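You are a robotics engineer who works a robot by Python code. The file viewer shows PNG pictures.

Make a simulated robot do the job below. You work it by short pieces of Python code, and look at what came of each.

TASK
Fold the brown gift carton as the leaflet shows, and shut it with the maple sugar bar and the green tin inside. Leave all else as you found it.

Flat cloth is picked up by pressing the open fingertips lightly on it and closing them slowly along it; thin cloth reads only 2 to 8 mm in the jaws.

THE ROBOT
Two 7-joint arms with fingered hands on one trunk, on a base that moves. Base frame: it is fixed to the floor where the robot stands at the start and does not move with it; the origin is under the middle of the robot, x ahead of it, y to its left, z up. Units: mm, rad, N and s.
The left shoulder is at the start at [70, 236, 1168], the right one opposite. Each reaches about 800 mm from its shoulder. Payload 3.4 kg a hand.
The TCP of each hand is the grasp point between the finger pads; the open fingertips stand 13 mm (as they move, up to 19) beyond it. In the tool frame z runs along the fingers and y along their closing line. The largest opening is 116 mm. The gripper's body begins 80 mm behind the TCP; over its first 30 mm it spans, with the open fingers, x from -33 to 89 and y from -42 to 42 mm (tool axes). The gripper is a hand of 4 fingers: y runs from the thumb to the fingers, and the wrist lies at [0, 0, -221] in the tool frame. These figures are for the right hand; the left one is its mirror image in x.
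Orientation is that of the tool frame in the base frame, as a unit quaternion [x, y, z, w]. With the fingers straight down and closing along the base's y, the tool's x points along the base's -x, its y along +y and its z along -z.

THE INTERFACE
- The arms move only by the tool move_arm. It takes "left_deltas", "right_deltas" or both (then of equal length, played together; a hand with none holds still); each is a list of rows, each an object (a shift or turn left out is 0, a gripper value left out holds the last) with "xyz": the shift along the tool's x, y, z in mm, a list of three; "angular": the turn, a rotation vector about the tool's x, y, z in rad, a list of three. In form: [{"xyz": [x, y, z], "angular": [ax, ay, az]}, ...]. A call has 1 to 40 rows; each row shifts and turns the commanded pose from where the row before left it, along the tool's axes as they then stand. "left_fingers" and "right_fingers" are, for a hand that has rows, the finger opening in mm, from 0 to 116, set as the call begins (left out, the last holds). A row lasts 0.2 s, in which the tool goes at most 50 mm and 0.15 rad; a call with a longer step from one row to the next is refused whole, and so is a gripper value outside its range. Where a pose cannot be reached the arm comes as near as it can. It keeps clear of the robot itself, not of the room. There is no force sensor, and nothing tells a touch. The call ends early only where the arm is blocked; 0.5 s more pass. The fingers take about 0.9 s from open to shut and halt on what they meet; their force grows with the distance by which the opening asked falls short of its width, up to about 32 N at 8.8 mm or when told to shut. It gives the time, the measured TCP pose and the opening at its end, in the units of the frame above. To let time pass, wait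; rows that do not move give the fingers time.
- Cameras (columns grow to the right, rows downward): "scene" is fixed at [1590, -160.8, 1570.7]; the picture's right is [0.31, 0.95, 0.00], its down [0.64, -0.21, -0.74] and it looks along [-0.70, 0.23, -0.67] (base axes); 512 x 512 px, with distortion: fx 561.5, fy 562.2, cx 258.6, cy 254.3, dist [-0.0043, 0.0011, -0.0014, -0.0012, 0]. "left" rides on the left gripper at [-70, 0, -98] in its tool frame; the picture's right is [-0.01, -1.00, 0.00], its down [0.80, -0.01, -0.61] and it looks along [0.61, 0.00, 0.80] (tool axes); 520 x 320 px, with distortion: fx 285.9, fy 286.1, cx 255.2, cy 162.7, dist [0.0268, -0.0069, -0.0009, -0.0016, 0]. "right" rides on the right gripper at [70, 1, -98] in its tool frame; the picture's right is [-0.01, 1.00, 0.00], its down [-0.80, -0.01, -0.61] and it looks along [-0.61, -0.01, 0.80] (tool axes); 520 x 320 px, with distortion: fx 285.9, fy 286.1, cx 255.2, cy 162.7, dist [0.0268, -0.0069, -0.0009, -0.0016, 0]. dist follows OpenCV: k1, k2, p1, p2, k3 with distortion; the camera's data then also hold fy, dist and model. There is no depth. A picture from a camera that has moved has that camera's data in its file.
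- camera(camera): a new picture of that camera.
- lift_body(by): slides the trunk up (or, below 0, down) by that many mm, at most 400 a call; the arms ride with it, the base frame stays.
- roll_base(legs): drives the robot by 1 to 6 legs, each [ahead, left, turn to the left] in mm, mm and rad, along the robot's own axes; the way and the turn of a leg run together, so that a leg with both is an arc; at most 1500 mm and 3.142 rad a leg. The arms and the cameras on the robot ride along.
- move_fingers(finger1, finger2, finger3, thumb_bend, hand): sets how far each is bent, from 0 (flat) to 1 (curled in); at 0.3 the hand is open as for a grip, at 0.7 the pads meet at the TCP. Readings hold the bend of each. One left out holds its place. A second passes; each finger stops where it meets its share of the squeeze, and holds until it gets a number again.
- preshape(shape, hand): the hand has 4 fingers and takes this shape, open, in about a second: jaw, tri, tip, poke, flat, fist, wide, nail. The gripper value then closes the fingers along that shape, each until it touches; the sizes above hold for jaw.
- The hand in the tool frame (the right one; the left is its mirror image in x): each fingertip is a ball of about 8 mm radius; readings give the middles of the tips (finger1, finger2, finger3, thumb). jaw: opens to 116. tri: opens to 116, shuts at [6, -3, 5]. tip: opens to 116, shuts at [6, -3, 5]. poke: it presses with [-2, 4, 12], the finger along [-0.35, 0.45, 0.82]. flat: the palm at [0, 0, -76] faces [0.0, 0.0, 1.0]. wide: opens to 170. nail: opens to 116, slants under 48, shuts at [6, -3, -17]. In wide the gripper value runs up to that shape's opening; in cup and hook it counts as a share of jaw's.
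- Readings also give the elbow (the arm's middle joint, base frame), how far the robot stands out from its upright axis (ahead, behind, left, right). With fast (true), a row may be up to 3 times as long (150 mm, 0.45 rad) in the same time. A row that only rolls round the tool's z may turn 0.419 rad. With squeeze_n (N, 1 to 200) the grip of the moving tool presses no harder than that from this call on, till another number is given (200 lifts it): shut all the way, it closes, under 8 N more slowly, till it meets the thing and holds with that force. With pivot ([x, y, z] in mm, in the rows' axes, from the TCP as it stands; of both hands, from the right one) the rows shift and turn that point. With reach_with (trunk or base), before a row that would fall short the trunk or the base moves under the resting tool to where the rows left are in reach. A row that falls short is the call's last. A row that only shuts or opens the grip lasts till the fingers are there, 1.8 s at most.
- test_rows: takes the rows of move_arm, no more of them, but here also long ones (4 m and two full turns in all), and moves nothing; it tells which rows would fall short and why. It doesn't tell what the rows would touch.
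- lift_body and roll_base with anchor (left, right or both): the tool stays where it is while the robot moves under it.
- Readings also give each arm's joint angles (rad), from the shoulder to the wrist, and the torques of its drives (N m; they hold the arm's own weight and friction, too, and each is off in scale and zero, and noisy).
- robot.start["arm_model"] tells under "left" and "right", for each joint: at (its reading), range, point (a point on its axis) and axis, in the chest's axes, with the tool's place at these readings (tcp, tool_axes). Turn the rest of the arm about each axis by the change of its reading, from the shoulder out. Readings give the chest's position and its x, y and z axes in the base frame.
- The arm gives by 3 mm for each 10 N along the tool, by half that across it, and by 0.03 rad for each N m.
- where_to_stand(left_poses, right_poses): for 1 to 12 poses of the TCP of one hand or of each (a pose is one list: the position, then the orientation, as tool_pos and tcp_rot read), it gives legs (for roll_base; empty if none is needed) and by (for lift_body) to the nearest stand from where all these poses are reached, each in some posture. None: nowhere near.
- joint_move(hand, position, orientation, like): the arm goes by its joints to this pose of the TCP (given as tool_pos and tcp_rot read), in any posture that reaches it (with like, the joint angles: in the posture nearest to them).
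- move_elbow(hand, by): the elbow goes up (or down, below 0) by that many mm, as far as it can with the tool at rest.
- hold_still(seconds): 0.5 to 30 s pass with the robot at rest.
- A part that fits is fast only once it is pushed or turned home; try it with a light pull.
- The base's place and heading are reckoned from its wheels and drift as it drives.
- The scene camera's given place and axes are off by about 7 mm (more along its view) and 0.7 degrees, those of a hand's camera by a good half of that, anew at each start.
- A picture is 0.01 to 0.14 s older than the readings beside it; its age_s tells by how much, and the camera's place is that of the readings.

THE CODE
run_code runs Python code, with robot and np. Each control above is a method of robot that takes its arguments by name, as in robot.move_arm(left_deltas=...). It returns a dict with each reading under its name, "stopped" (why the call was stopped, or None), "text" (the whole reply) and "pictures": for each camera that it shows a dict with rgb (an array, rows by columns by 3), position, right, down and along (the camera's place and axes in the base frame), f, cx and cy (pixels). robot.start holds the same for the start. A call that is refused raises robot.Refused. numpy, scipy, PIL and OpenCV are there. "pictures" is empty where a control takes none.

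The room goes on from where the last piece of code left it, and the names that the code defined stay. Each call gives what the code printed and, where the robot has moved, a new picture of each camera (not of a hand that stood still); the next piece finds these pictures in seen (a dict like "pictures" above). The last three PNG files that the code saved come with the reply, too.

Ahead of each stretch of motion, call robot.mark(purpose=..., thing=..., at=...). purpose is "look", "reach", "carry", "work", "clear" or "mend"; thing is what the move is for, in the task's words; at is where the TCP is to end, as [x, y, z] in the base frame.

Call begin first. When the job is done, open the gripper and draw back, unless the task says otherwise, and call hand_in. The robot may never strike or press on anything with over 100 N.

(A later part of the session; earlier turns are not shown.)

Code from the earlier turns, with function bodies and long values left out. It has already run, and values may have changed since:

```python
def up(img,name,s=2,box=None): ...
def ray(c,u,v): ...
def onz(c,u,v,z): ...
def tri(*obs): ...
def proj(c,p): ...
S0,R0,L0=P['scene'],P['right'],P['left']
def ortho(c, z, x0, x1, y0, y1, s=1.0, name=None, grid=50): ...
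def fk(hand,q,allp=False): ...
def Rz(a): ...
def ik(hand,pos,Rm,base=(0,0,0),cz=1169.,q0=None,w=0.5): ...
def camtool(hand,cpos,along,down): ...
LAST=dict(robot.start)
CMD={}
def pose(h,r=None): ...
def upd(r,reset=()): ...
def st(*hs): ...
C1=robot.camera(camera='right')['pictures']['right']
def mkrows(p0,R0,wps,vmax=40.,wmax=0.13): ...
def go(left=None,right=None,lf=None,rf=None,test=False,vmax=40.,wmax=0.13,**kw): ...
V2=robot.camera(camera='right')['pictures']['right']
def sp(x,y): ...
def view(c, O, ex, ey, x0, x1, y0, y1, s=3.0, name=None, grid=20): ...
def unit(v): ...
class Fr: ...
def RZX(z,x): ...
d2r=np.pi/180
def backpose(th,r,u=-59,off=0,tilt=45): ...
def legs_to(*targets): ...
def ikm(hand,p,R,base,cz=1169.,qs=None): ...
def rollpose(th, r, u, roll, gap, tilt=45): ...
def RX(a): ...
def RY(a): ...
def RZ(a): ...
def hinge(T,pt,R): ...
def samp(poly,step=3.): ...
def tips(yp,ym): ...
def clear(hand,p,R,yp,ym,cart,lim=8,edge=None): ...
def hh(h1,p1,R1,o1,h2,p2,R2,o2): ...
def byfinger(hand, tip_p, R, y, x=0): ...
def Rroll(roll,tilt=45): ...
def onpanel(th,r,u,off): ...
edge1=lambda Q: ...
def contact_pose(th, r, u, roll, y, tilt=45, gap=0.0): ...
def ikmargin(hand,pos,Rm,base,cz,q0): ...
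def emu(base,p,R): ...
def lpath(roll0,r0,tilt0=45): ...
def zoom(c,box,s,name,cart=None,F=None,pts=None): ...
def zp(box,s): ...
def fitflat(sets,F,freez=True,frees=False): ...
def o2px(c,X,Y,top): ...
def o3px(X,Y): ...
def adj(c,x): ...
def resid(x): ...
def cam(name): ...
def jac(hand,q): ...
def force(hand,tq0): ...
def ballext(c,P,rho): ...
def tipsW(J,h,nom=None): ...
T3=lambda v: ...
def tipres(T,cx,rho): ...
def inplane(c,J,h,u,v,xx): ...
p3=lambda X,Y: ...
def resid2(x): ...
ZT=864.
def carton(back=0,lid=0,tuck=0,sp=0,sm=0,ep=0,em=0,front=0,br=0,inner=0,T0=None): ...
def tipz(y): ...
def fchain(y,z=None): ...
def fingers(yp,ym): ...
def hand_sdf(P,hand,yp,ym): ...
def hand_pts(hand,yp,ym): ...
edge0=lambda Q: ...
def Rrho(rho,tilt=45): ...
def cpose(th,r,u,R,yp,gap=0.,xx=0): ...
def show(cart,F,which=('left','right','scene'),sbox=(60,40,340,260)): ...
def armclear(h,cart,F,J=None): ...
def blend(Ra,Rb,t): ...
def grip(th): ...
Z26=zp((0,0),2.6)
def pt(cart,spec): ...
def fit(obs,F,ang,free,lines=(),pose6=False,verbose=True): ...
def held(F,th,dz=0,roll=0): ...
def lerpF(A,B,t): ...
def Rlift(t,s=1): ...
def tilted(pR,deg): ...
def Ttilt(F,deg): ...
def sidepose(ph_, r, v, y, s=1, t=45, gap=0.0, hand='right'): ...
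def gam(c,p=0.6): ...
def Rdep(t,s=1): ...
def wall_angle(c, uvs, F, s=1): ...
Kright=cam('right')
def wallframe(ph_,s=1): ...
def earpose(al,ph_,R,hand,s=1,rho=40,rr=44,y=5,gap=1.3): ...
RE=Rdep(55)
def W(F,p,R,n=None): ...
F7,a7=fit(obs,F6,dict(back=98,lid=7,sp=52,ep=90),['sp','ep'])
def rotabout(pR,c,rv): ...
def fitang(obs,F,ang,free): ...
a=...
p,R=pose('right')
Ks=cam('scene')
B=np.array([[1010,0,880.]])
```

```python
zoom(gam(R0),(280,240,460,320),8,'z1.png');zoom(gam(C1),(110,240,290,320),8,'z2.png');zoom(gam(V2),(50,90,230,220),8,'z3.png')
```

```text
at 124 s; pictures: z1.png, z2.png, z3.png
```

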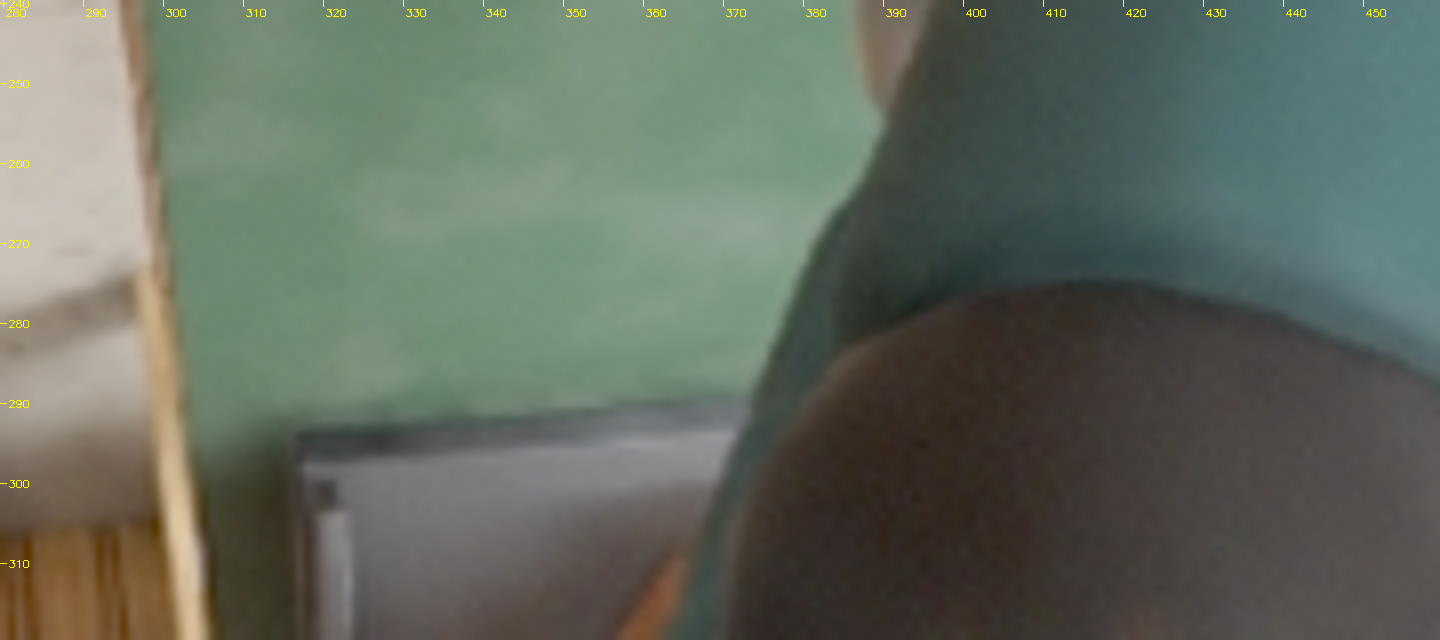

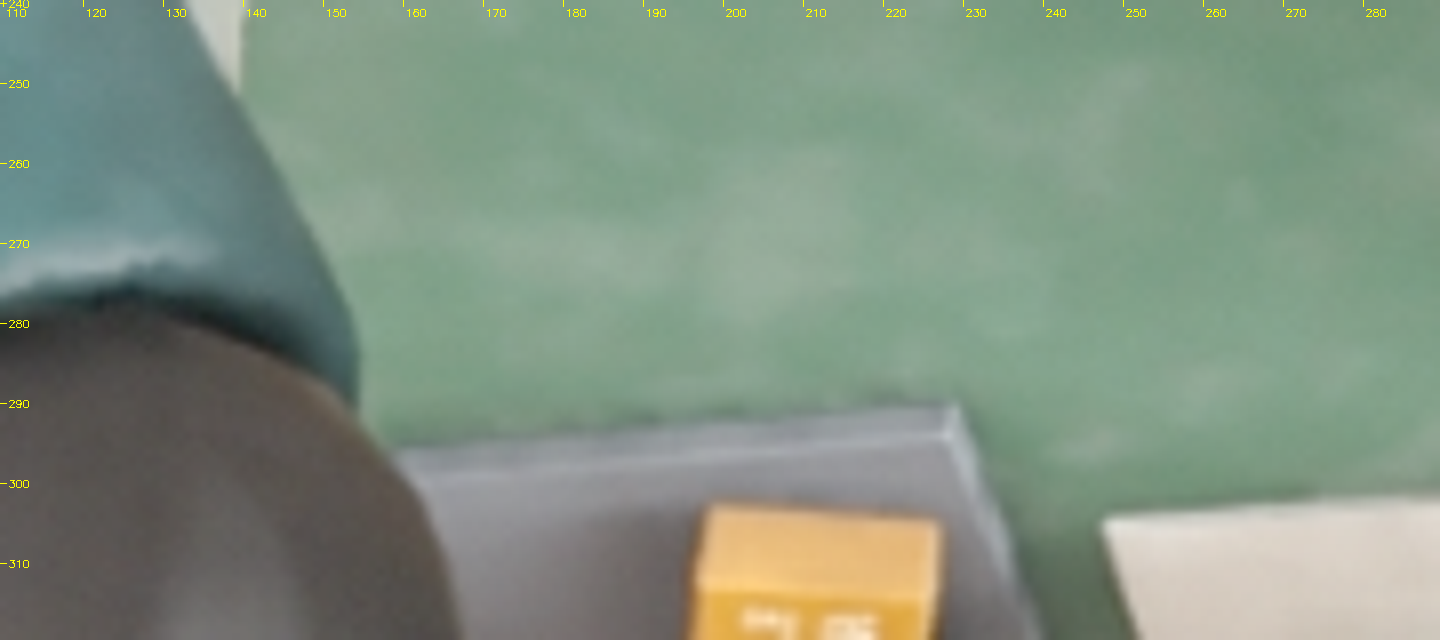

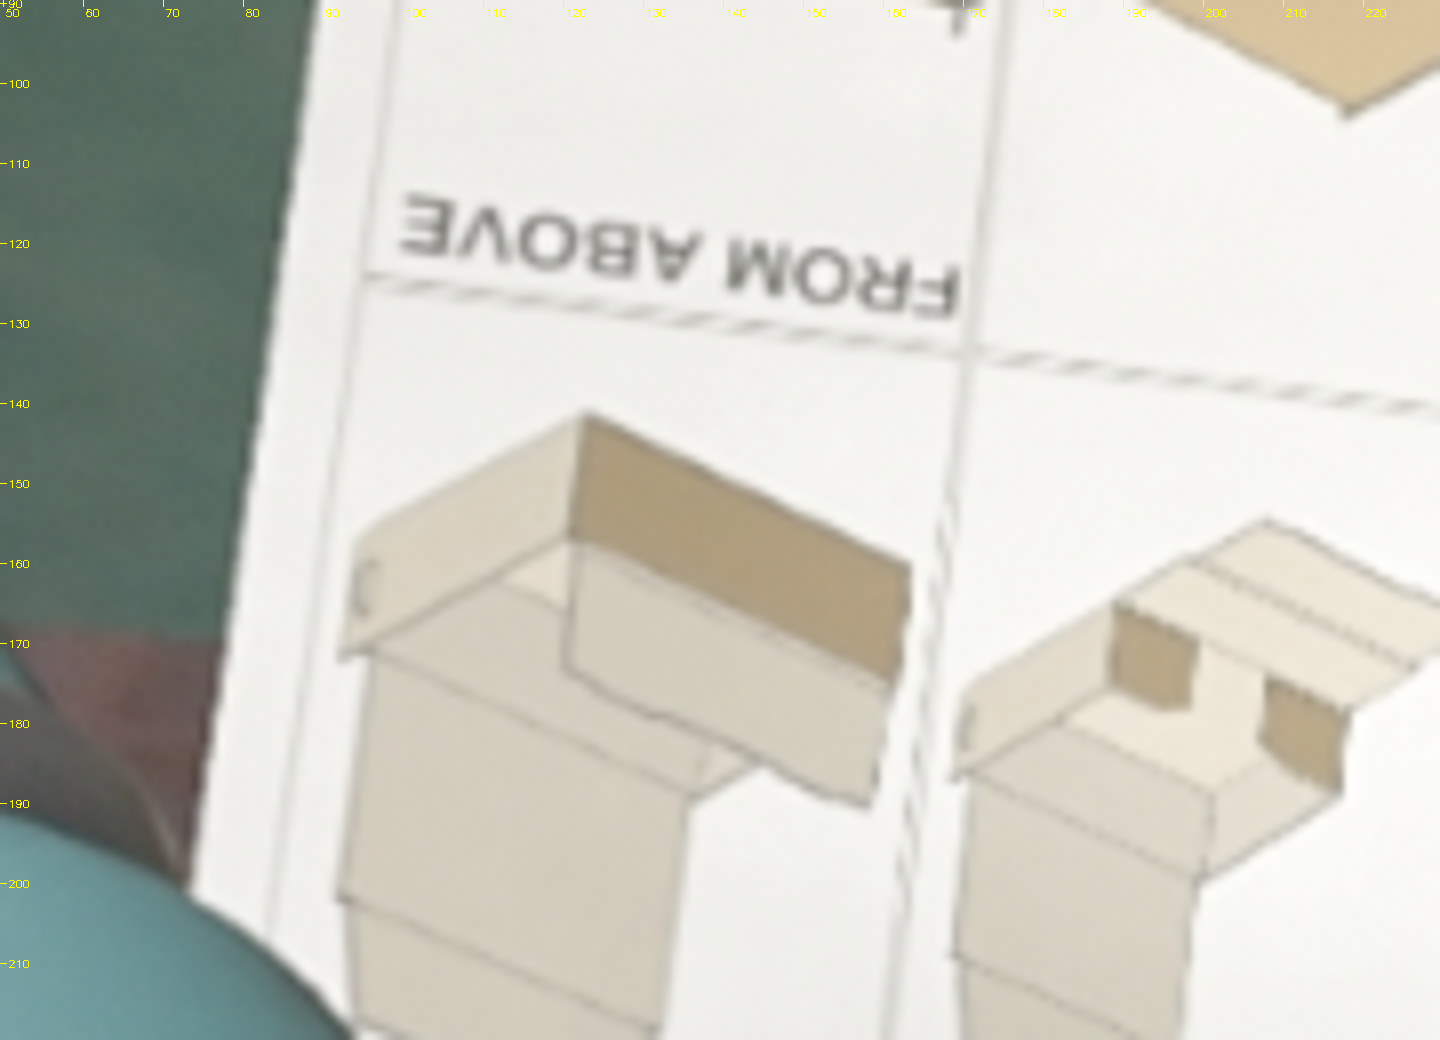

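```python
import linecache
ks=sorted([k for k in linecache.cache if k.startswith('code')],key=lambda s:int(s[4:]))
robot.mark(purpose='clear',thing='right ear of the carton',at=[float(x) for x in F7.p(np.array([84,188,100]))])
go(right=[W(F7,(74,192,72),RE@RZ(-10),1),W(F7,(84,188,100),RE@RZ(-10),1)])
show(carton(back=100,lid=7,sp=44,ep=73),F7,('right',));print(LAST['right_bend'])
```

```text
[0.71, 0.7, 0.75, 0.71]
at 125 s; pictures: scene, right, zright.png
```

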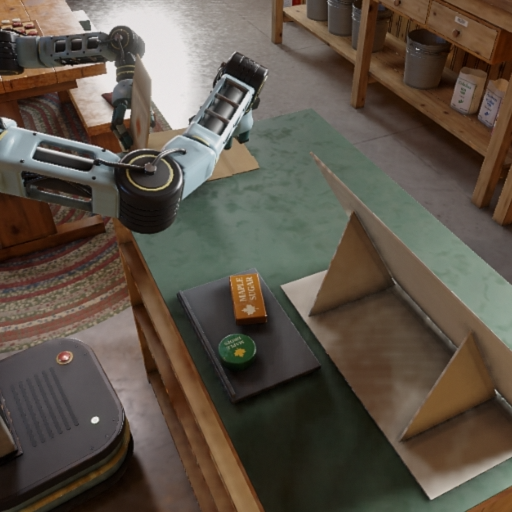

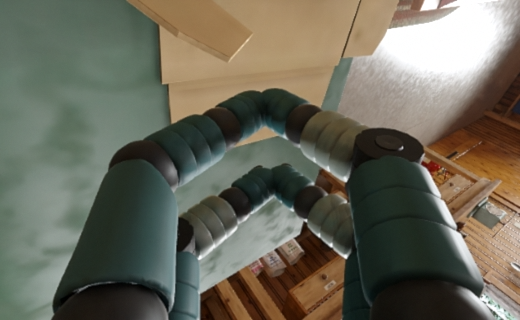

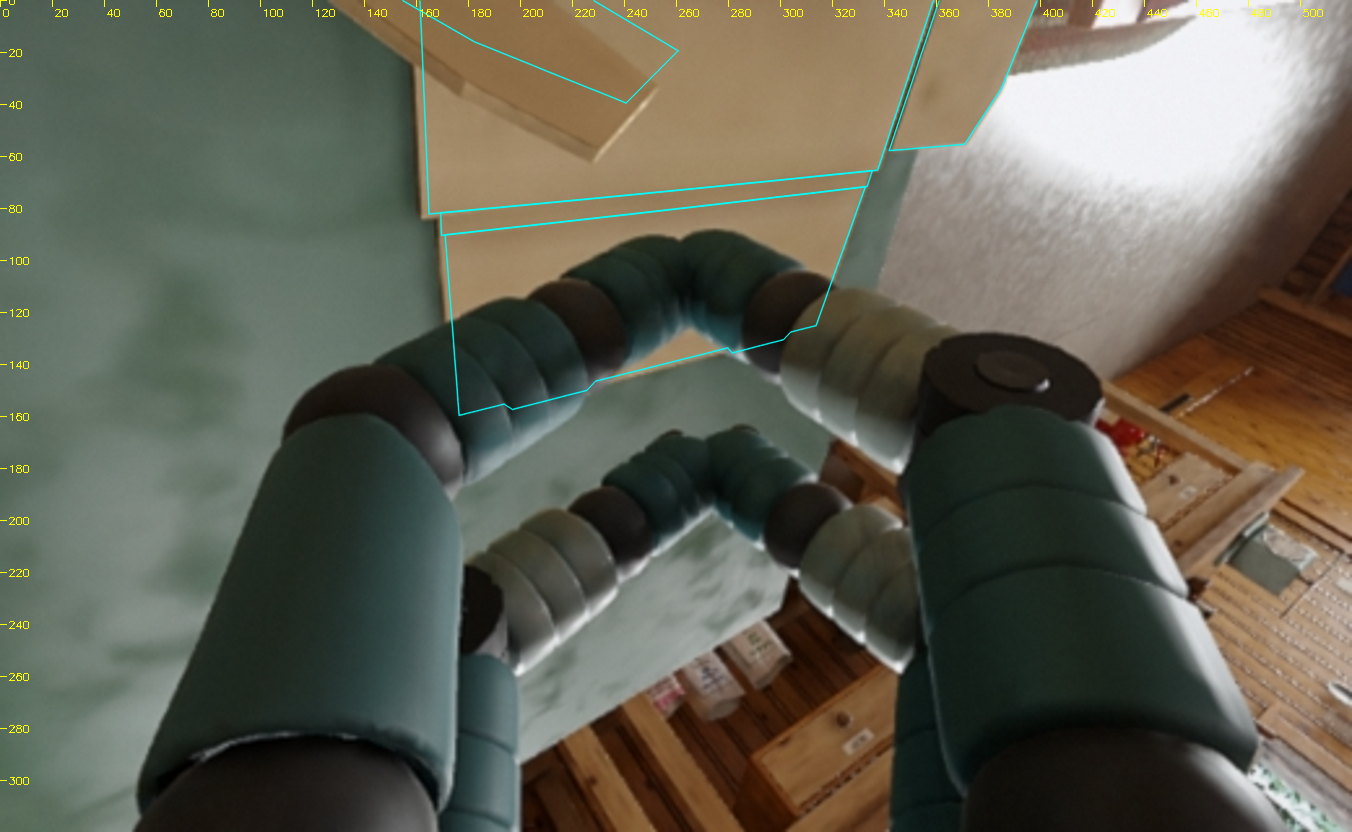

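```python
a=fitang([(Kright,('earp',2),Z26(464,79)),(Kright,('earp',3),Z26(597,148)),(Kright,('earp',4),Z26(655,88))],F7,dict(sp=45,ep=65),['sp','ep'])
```

```text
{'sp': np.float64(44.0), 'ep': np.float64(64.7)} [-1.1 -0.4  1.6  1.   0.9  0.3]
at 125 s; pictures: none, as the robot has not moved
```

```python
robot.mark(purpose='reach',thing='both side walls of the carton',at=[float(x) for x in F7.p(np.array([0,30,60]))])
upd(robot.move_fingers(finger1=0,finger2=0,finger3=0,thumb_bend=0,hand='right'))
print(LAST['right_fingertips'],LAST['right_bend'],LAST['right_width'])
show(carton(back=100,lid=7,sp=44,ep=65),F7,('right','left','scene'))
```

```text
[[19.2, 62.8, 4.7], [-19.5, 71.3, -0.2], [-19.2, -58.4, 6.5], [18.6, -91.6, -10.8]] [0.32, 0.25, 0.35, 0.04] 140.7
at 126 s; pictures: scene, right, zright.png, zleft.png, zscene.png
```

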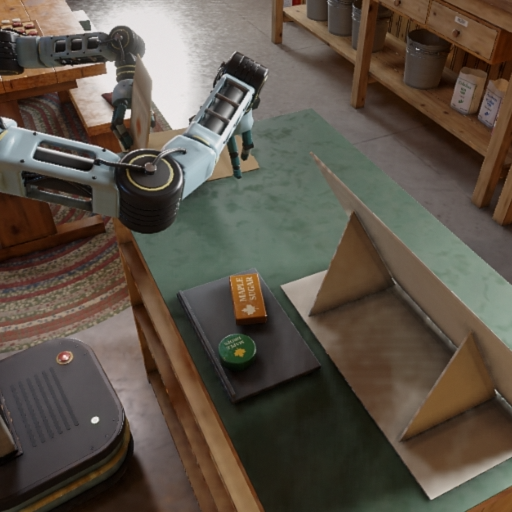

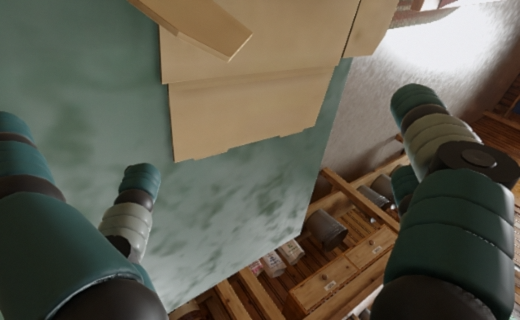

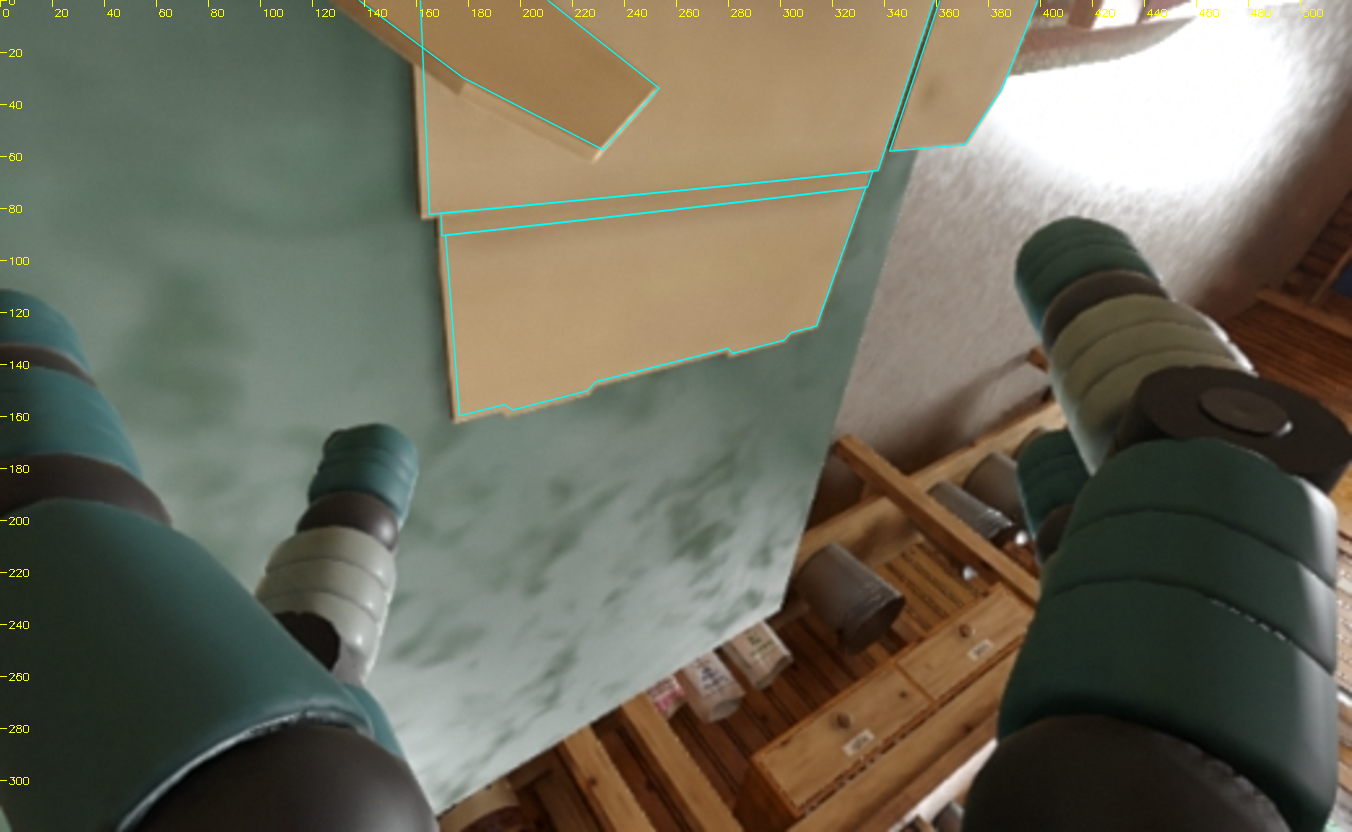

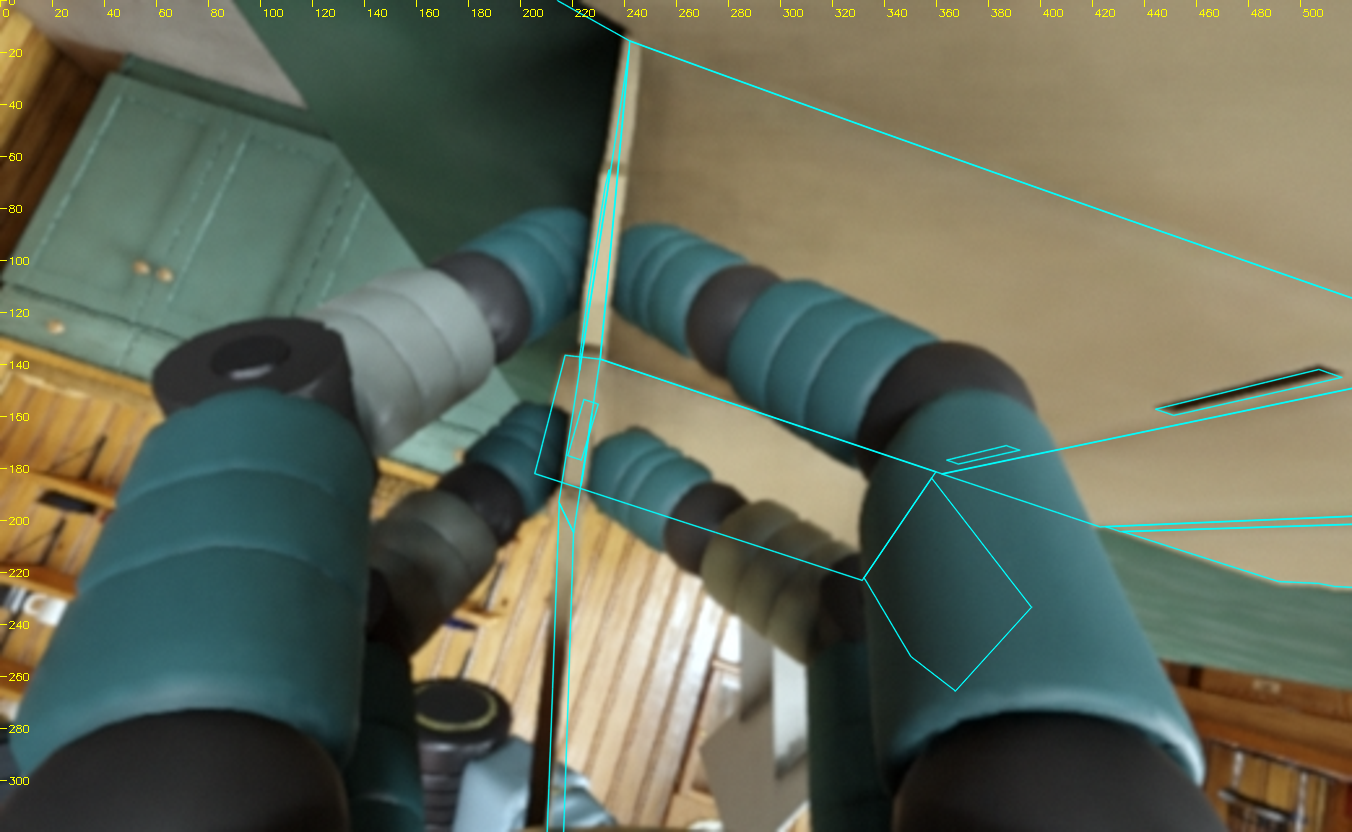

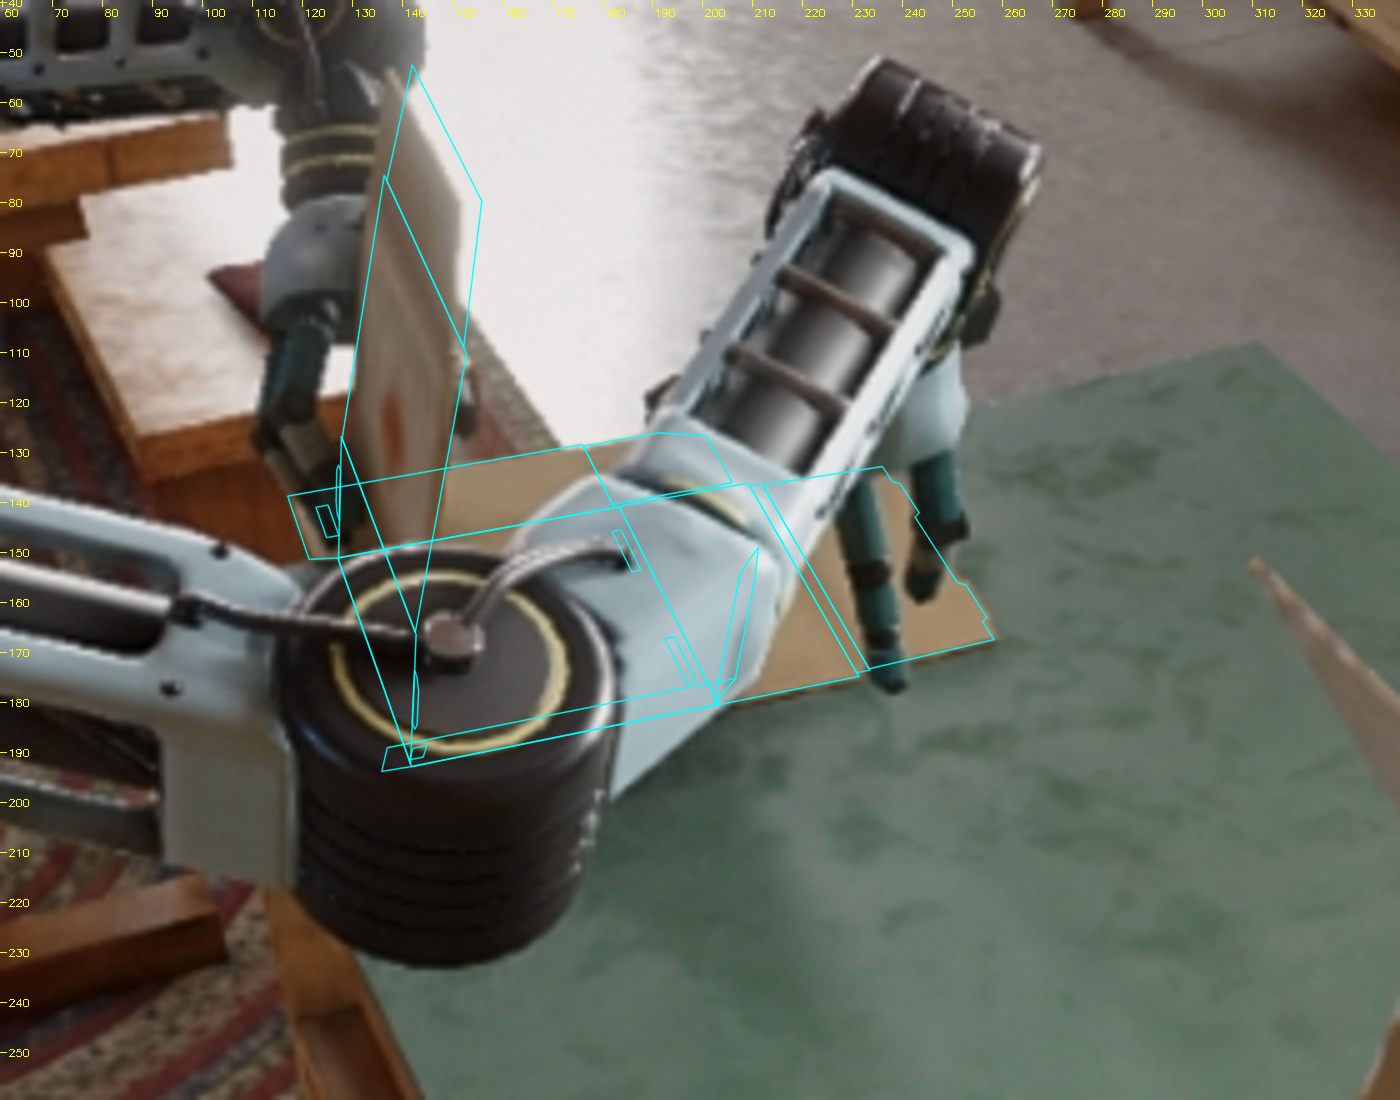

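```python
def tipz(y): return float(np.interp(y,[-13,-3,4.5,15,30,58,66,72,91.6,95],[-13,-1.5,4.5,7.3,8.3,6.3,4,0,-10.8,-14]))
def tipv(hand,name,y):
    # tool-frame tip centre; name: I/O (inner +y, outer -y) and N/F (camera side near, far)
    x=19*(1 if name[1]=='N' else -1)*(1 if hand=='right' else -1)
    return np.array([x,y if name[0]=='I' else -y,tipz(y)])
RP=Rlift(68);YO=-3.;YI=62.
def wallpush(ph,r,v,R=RP,gap=0.):
    rh,nh=wallframe(ph,1);tip=np.array([85.8,v,0])+r*rh-(10.5+gap)*nh
    return tip-R@np.array([0,-YO,tipz(YO)])
VP=35.
PW=[wallpush(44,82,VP,gap=5),wallpush(44,47,VP,gap=4),wallpush(57,46,VP),wallpush(72,45,VP),wallpush(82,44,VP),wallpush(90,44,VP)]
for p,ph in zip(PW,[44,44,57,72,82,90]): print(p.round(1),clear('right',p,RP,YI,YO,carton(back=90,lid=4,sp=ph,ep=65),9))
print('closed',clear('right',PW[-1],RP,17,YO,carton(back=90,lid=4,sp=90,ep=65),9))
for g in (60,75,90,105,120): print(g,clear('right',PW[-1],RP,17,YO,{k:v for k,v in carton(back=90,sp=90,ep=90,front=90,br=g/2,inner=g/2).items() if k=='inner'},12))
path=[(np.array([84,188,100.]),RE@RZ(-10)),(np.array([150,125,92.]),Rlift(61)),(PW[0],RP)]
for (a,Ra),(b,Rb) in zip(path[:-1],path[1:]):
    for t in np.linspace(0,1,5):
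        q=a+t*(b-a);print(q.round(0),clear('right',q,blend(Ra,Rb,t),YI,YO,carton(back=95,lid=4,sp=44,ep=65),10))
go(right=[W(F7,*path[1])]+[W(F7,p,RP) for p in PW],test=True)
Lb=rotabout(CMD['left'],F7.O,F7.R[:,0]*8*d2r);print(Lb[0]-CMD['left'][0])
```

```text
[157.8  35.   43.3] []
[131.9  35.   19.7] ['f+a/back 6.9', 'f+a/tab1 8.4', 'f+a/lid 7.3', 'f-a/sidep 6.6', 'f-b/sidep 6.6']
[121.9  35.   30.3] ['f+a/back 7.2', 'f+a/lid 3.9', 'f-a/sidep 2.5', 'f-b/sidep 2.6']
[111.9  35.   37. ] ['f+a/back 7.6', 'f+a/lid 1.7', 'f-a/sidep 2.5', 'f-b/sidep 2.6']
[104.5  35.   39.6] ['f+a/back 7.7', 'f+a/lid 1.1', 'f-a/sidep 2.6', 'f-b/sidep 2.7']
[98.5 35.  41.5] ['f+a/back 7.8', 'f-a/tab1 8.6', 'f+a/lid 0.7', 'body/lid 6.1', 'f-a/sidep 2.6', 'f-b/sidep 2.7']
closed ['f+a/back 6.9', 'f+a/tab1 8.3', 'f-a/tab1 8.6', 'f+a/lid 1.7', 'body/lid 6.1', 'f+a/sidep -2.0', 'f+b/sidep -2.1', 'f-a/sidep 2.6', 'f-b/sidep 2.7']
60 []
75 ['f+b/inner 7.9']
90 ['f+b/inner 6.3']
105 ['f+b/inner 8.7']
120 []
[ 84. 188. 100.] []
[100. 172.  98.] []
[117. 156.  96.] []
[134. 141.  94.] []
[150. 125.  92.] []
[150. 125.  92.] []
[152. 102.  80.] []
[154.  80.  68.] []
[156.  58.  55.] []
[158.  35.  43.] ['f+a/back 10.0']
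11 rows: every row is in reach
right fingertips at the last pose, as now bent (base frame): [[560.0, -86.0, 924.0], [553.0, -48.0, 932.0], [671.0, -44.0, 877.0], [709.0, -81.0, 881.0]]
[ 0.183 -5.057  2.467]
at 126 s; pictures: scene
```

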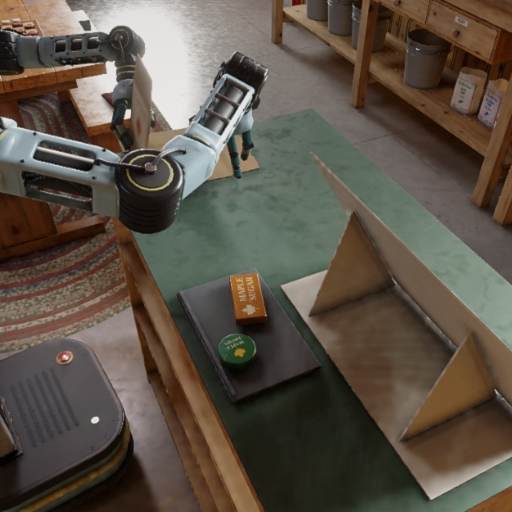

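```python
VP=37.
PW=[wallpush(44,82,VP,gap=5),wallpush(44,47,VP,gap=4),wallpush(57,46,VP),wallpush(72,45,VP),wallpush(82,44,VP),wallpush(90,44,VP)]
robot.mark(purpose='reach',thing='carton right side wall',at=[float(x) for x in F7.p(PW[1])])
upd(robot.move_fingers(finger3=0.76,thumb_bend=0.76,hand='right'));print(LAST['right_fingertips'],LAST['right_bend'])
Lb=rotabout(CMD['left'],F7.O,F7.R[:,0]*10*d2r)
go(right=[W(F7,*path[1]),W(F7,PW[0],RP)],left=[(*Lb,4)])
print(LAST['right_fingertips'],LAST['right_bend'])
show(carton(back=91,lid=2,sp=44,ep=65),F7,('right','left'))
```

```text
[[19.0, 92.0, -11.4], [-19.2, 91.6, -11.7], [-18.9, -3.8, 2.7], [18.7, -0.9, 0.9]] [0.0, 0.0, 0.73, 0.76]
[[19.0, 92.0, -11.4], [-19.2, 91.6, -11.7], [-19.1, 1.4, -1.8], [18.9, -0.1, 0.6]] [0.0, 0.0, 0.76, 0.76]
at 130 s; pictures: scene, right, left, zright.png, zleft.png
```

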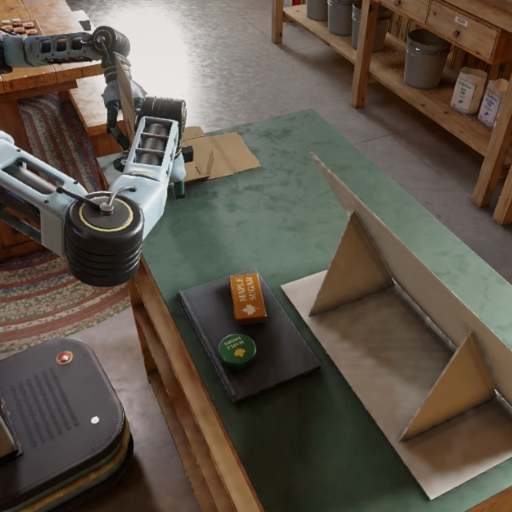

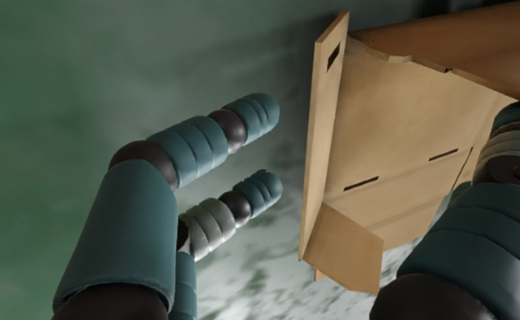

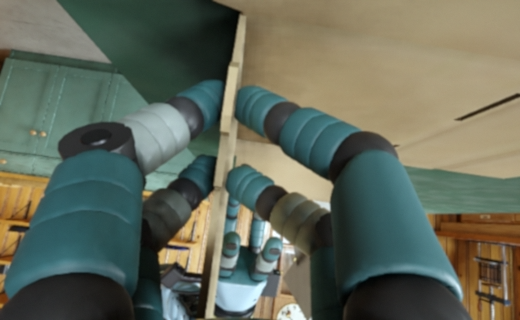

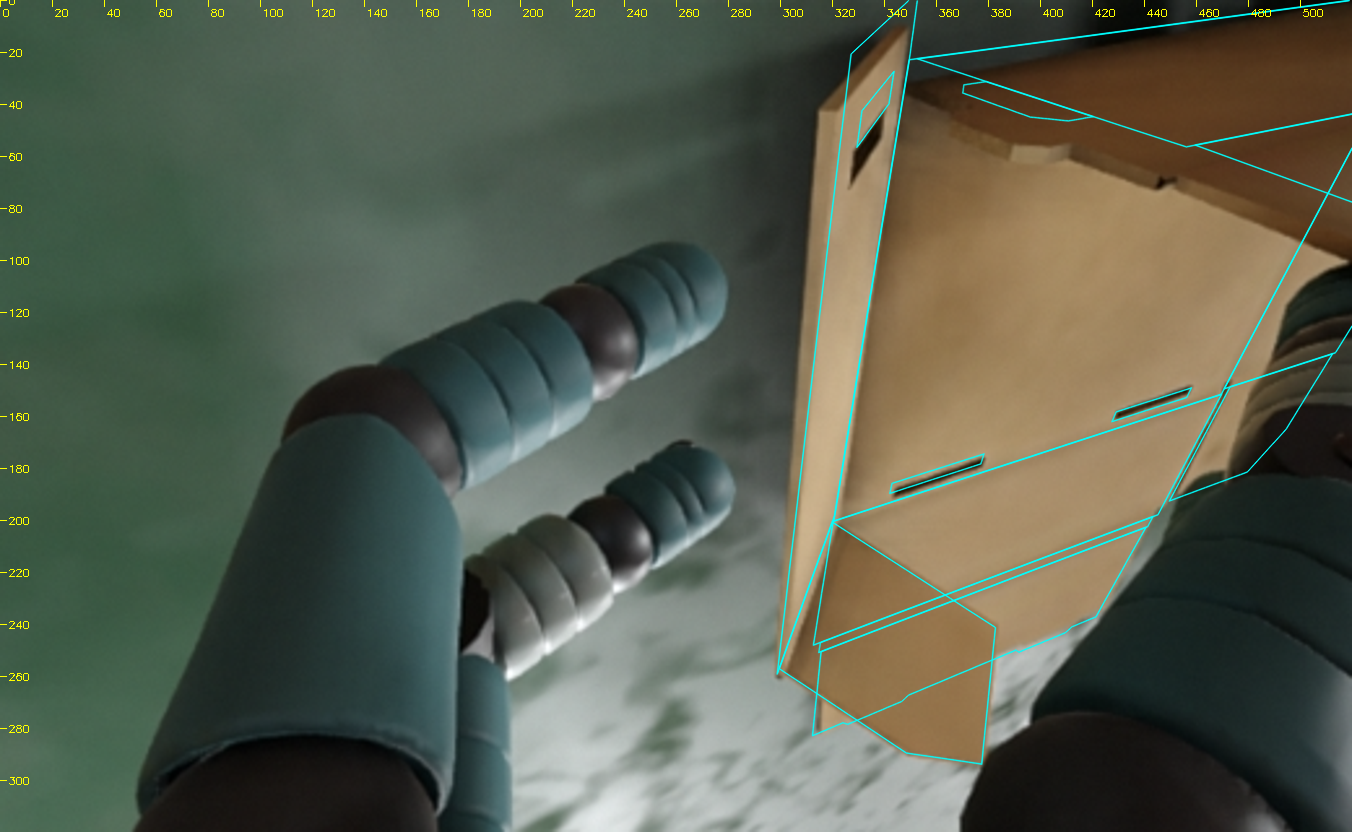

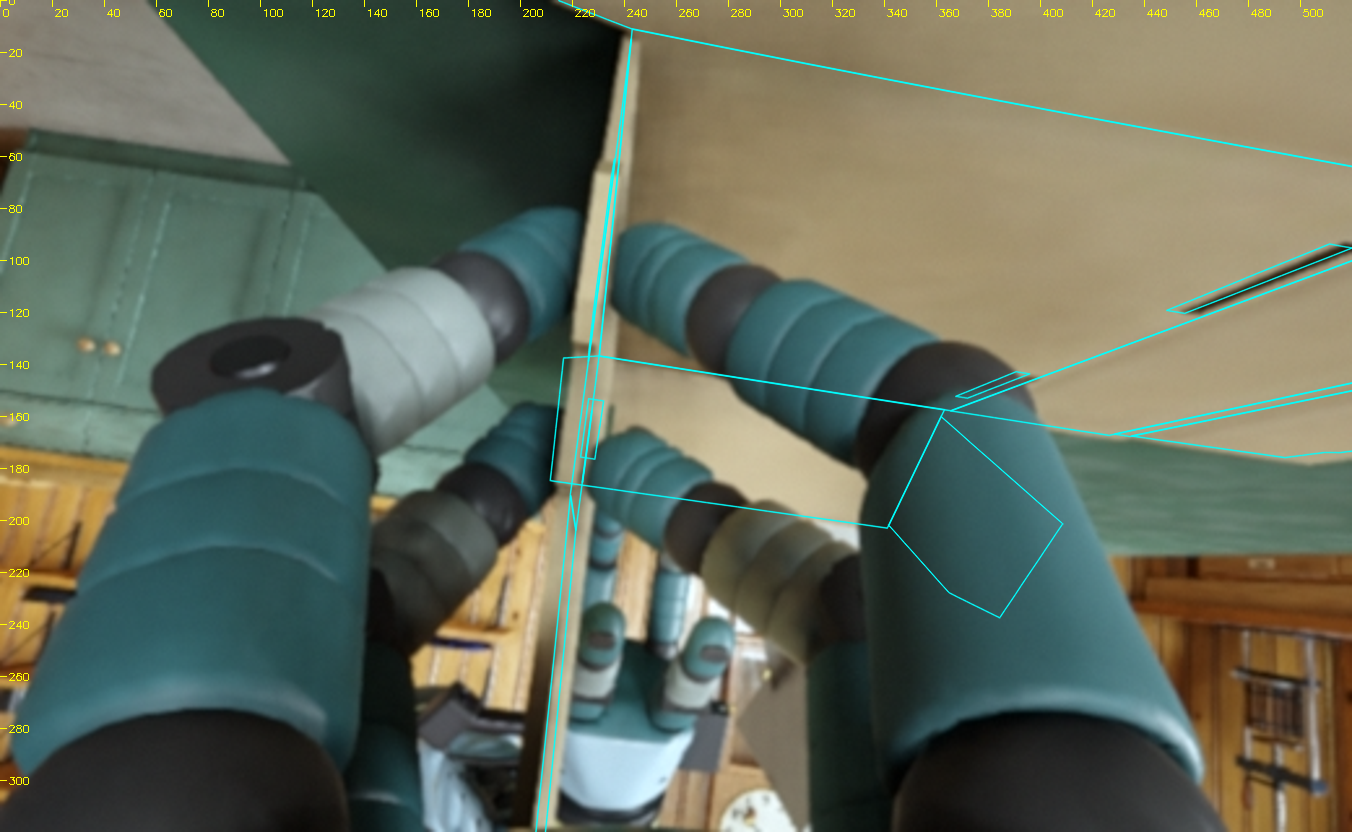

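```python
zoom(gam(Kright,0.8),(300,0,480,100),8,'z1.png')
obs=[(Kright,('tab1',3),Z26(1012,160)),(Kright,('tab1',4),Z26(1052,160)),(Kright,('back',2),Z26(1158,189)),(Kright,('back',1),Z26(912,96)),
(Kright,('sidep',2),Z26(836,108)),(Kright,('slotp',0),Z26(882,118)),(Kright,('slotp',3),Z26(881,140)),(Kright,('slotp',2),Z26(849,187)),(Kright,('slotp',1),Z26(853,152)),(Kright,('sidep',1),Z26(908,28))]
far=[(Kright,('fslot1',1,2),Z26(892,490)),(Kright,('fslot1',0,3),Z26(983,460)),(Kright,('fslot-1',0,3),Z26(1115,417)),(Kright,('fslot-1',1,2),Z26(1191,392)),(Kright,('sidep',3),Z26(783,676))]
fit(obs,F7,dict(back=91,lid=2,sp=44,ep=65),['sp','back'])
F8,a8=fit(obs+far,F7,dict(back=91,lid=2,sp=44,ep=65),['sp','back'])
fit(obs+far,F7,dict(back=91,lid=2,sp=44,ep=65),['sp','back'],pose6=True)
zoom(Kright,(0,0,520,320),2.6,'z2.png',carton(**a8),F8)
```

```text
O [522.72  -97.808 864.   ] deg 2.21 {'back': 90.7, 'lid': 2.0, 'sp': 44.1, 'ep': 65.0}  res [ 0.9 -0.8 -0.3  0.8  2.2  0.6 -1.9 -1.   1.1 -0.3  0.6 -3.2 -0.8  0.1 -0.9  0.6 -0.7  1.  -0.3  1. ]
O [ 522.88  -100.935  864.   ] deg 3.7 {'back': 91.6, 'lid': 2.0, 'sp': 44.1, 'ep': 65.0}  res [ 0.9 -0.9 -0.2  0.7  2.1  0.8 -1.6 -2.8  0.2  0.6  0.6 -4.3 -0.5 -1.  -0.7  0.6 -0.8  1.  -0.5 -0.7  1.   2.9  0.8  2.3  0.6  1.2  0.4  0.7  0.6
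  3.9]
O [519.768 -99.454 864.   ] deg 3.54 {'back': 91.3, 'lid': 2.0, 'sp': 43.5, 'ep': 65.0} [-0.102  0.179 -2.655] res [ 0.6 -1.1 -1.   0.5 -0.1  0.2 -0.8 -2.   0.3  1.2  1.3 -3.7  0.1 -0.7 -0.5  0.2 -0.6  1.   0.4  0.7  1.1  1.   0.5  0.8 -0.3  0.3 -0.9  0.2  0.3
 -0.5]
at 130 s; pictures: z1.png, z2.png
```

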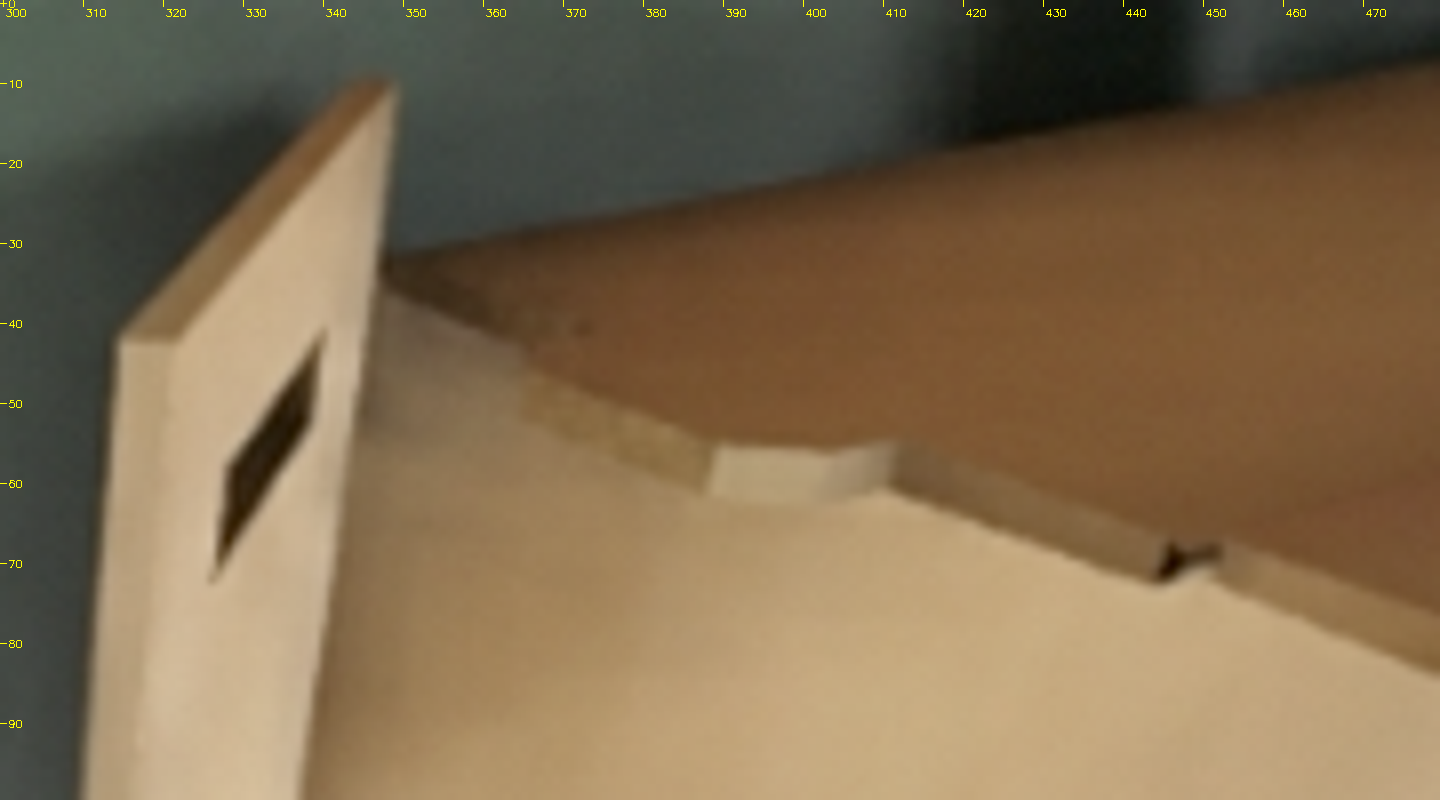

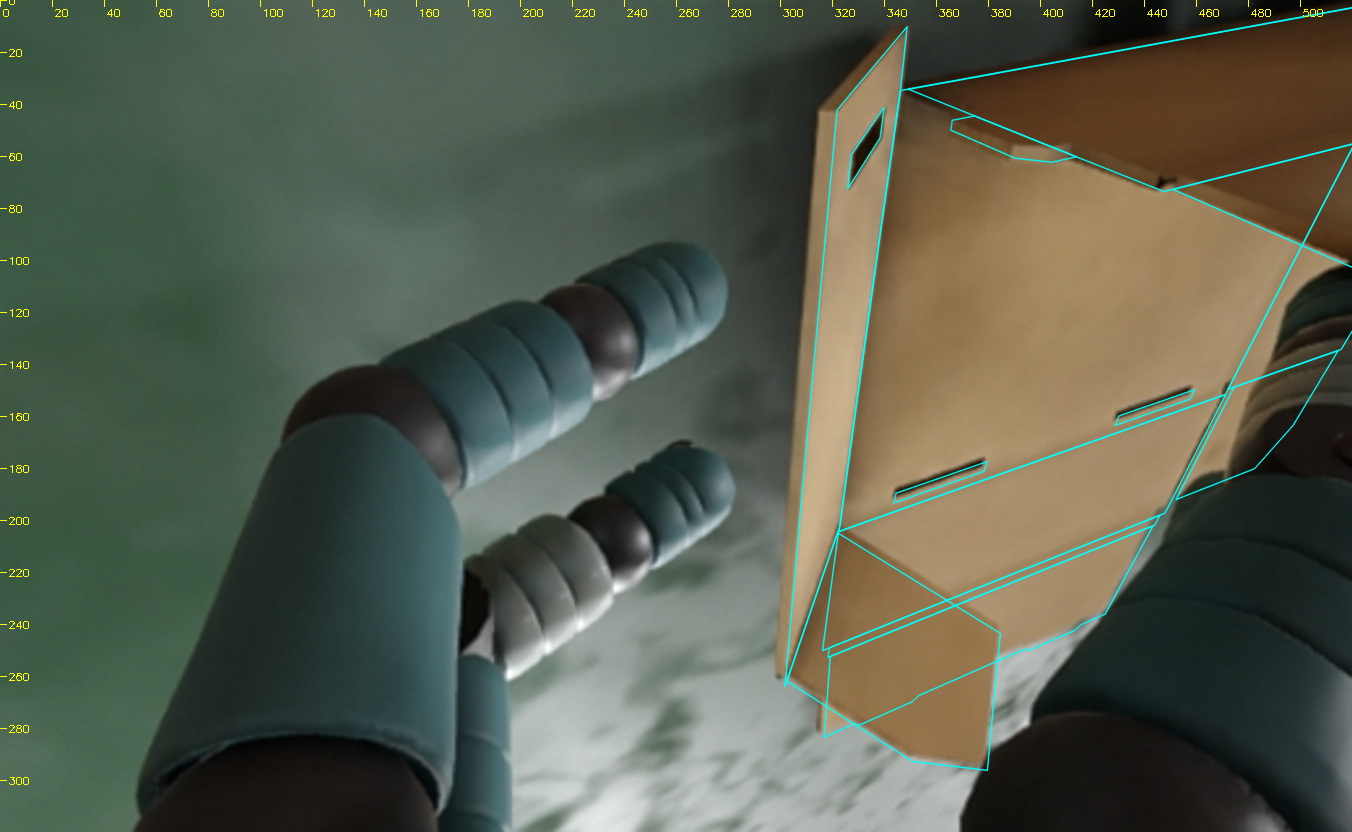

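```python
F8=Fr([521.3,-100,ZT],3.5*d2r);YO=0.
PW=[wallpush(44,82,VP,gap=5),wallpush(44,47,VP,gap=4),wallpush(57,46,VP),wallpush(72,45,VP),wallpush(82,44,VP),wallpush(90,44,VP)]
robot.mark(purpose='work',thing='carton right side wall',at=[float(x) for x in F8.p(PW[5])])
Lb=rotabout(CMD['left'],F8.O,F8.R[:,0]*-1.0*d2r)
go(right=[W(F8,PW[1],RP,2),W(F8,PW[2],RP,1),W(F8,PW[3],RP,1)],left=[(*Lb,2)])
st('right');print(LAST['right_fingertips'])
show(carton(back=92,lid=2,sp=72,ep=65),F8,('right',));_=zoom(gam(Kright,0.8),(160,0,340,100),8,'z1.png')
```

```text
right pos [629.9 -53.5 905.2] err [1.035 2.852 0.813] rot err [-0.002 -0.001 -0.003] w 78.2 
   q [1.091, 0.967, -1.23, 2.079, -1.709, 1.278, 2.808] tq [9.96, 1.5, 5.83, 2.3, 0.3, -0.66, -0.1]
base [625.6, -491.0, 1.826] chest [625.4, -490.9, 1168.9] t 130.9
[[19.0, 92.0, -11.4], [-19.2, 91.6, -11.7], [-19.1, 1.5, -2.5], [18.9, -0.1, 0.6]]
at 131 s; pictures: scene, right, zright.png, z1.png
```

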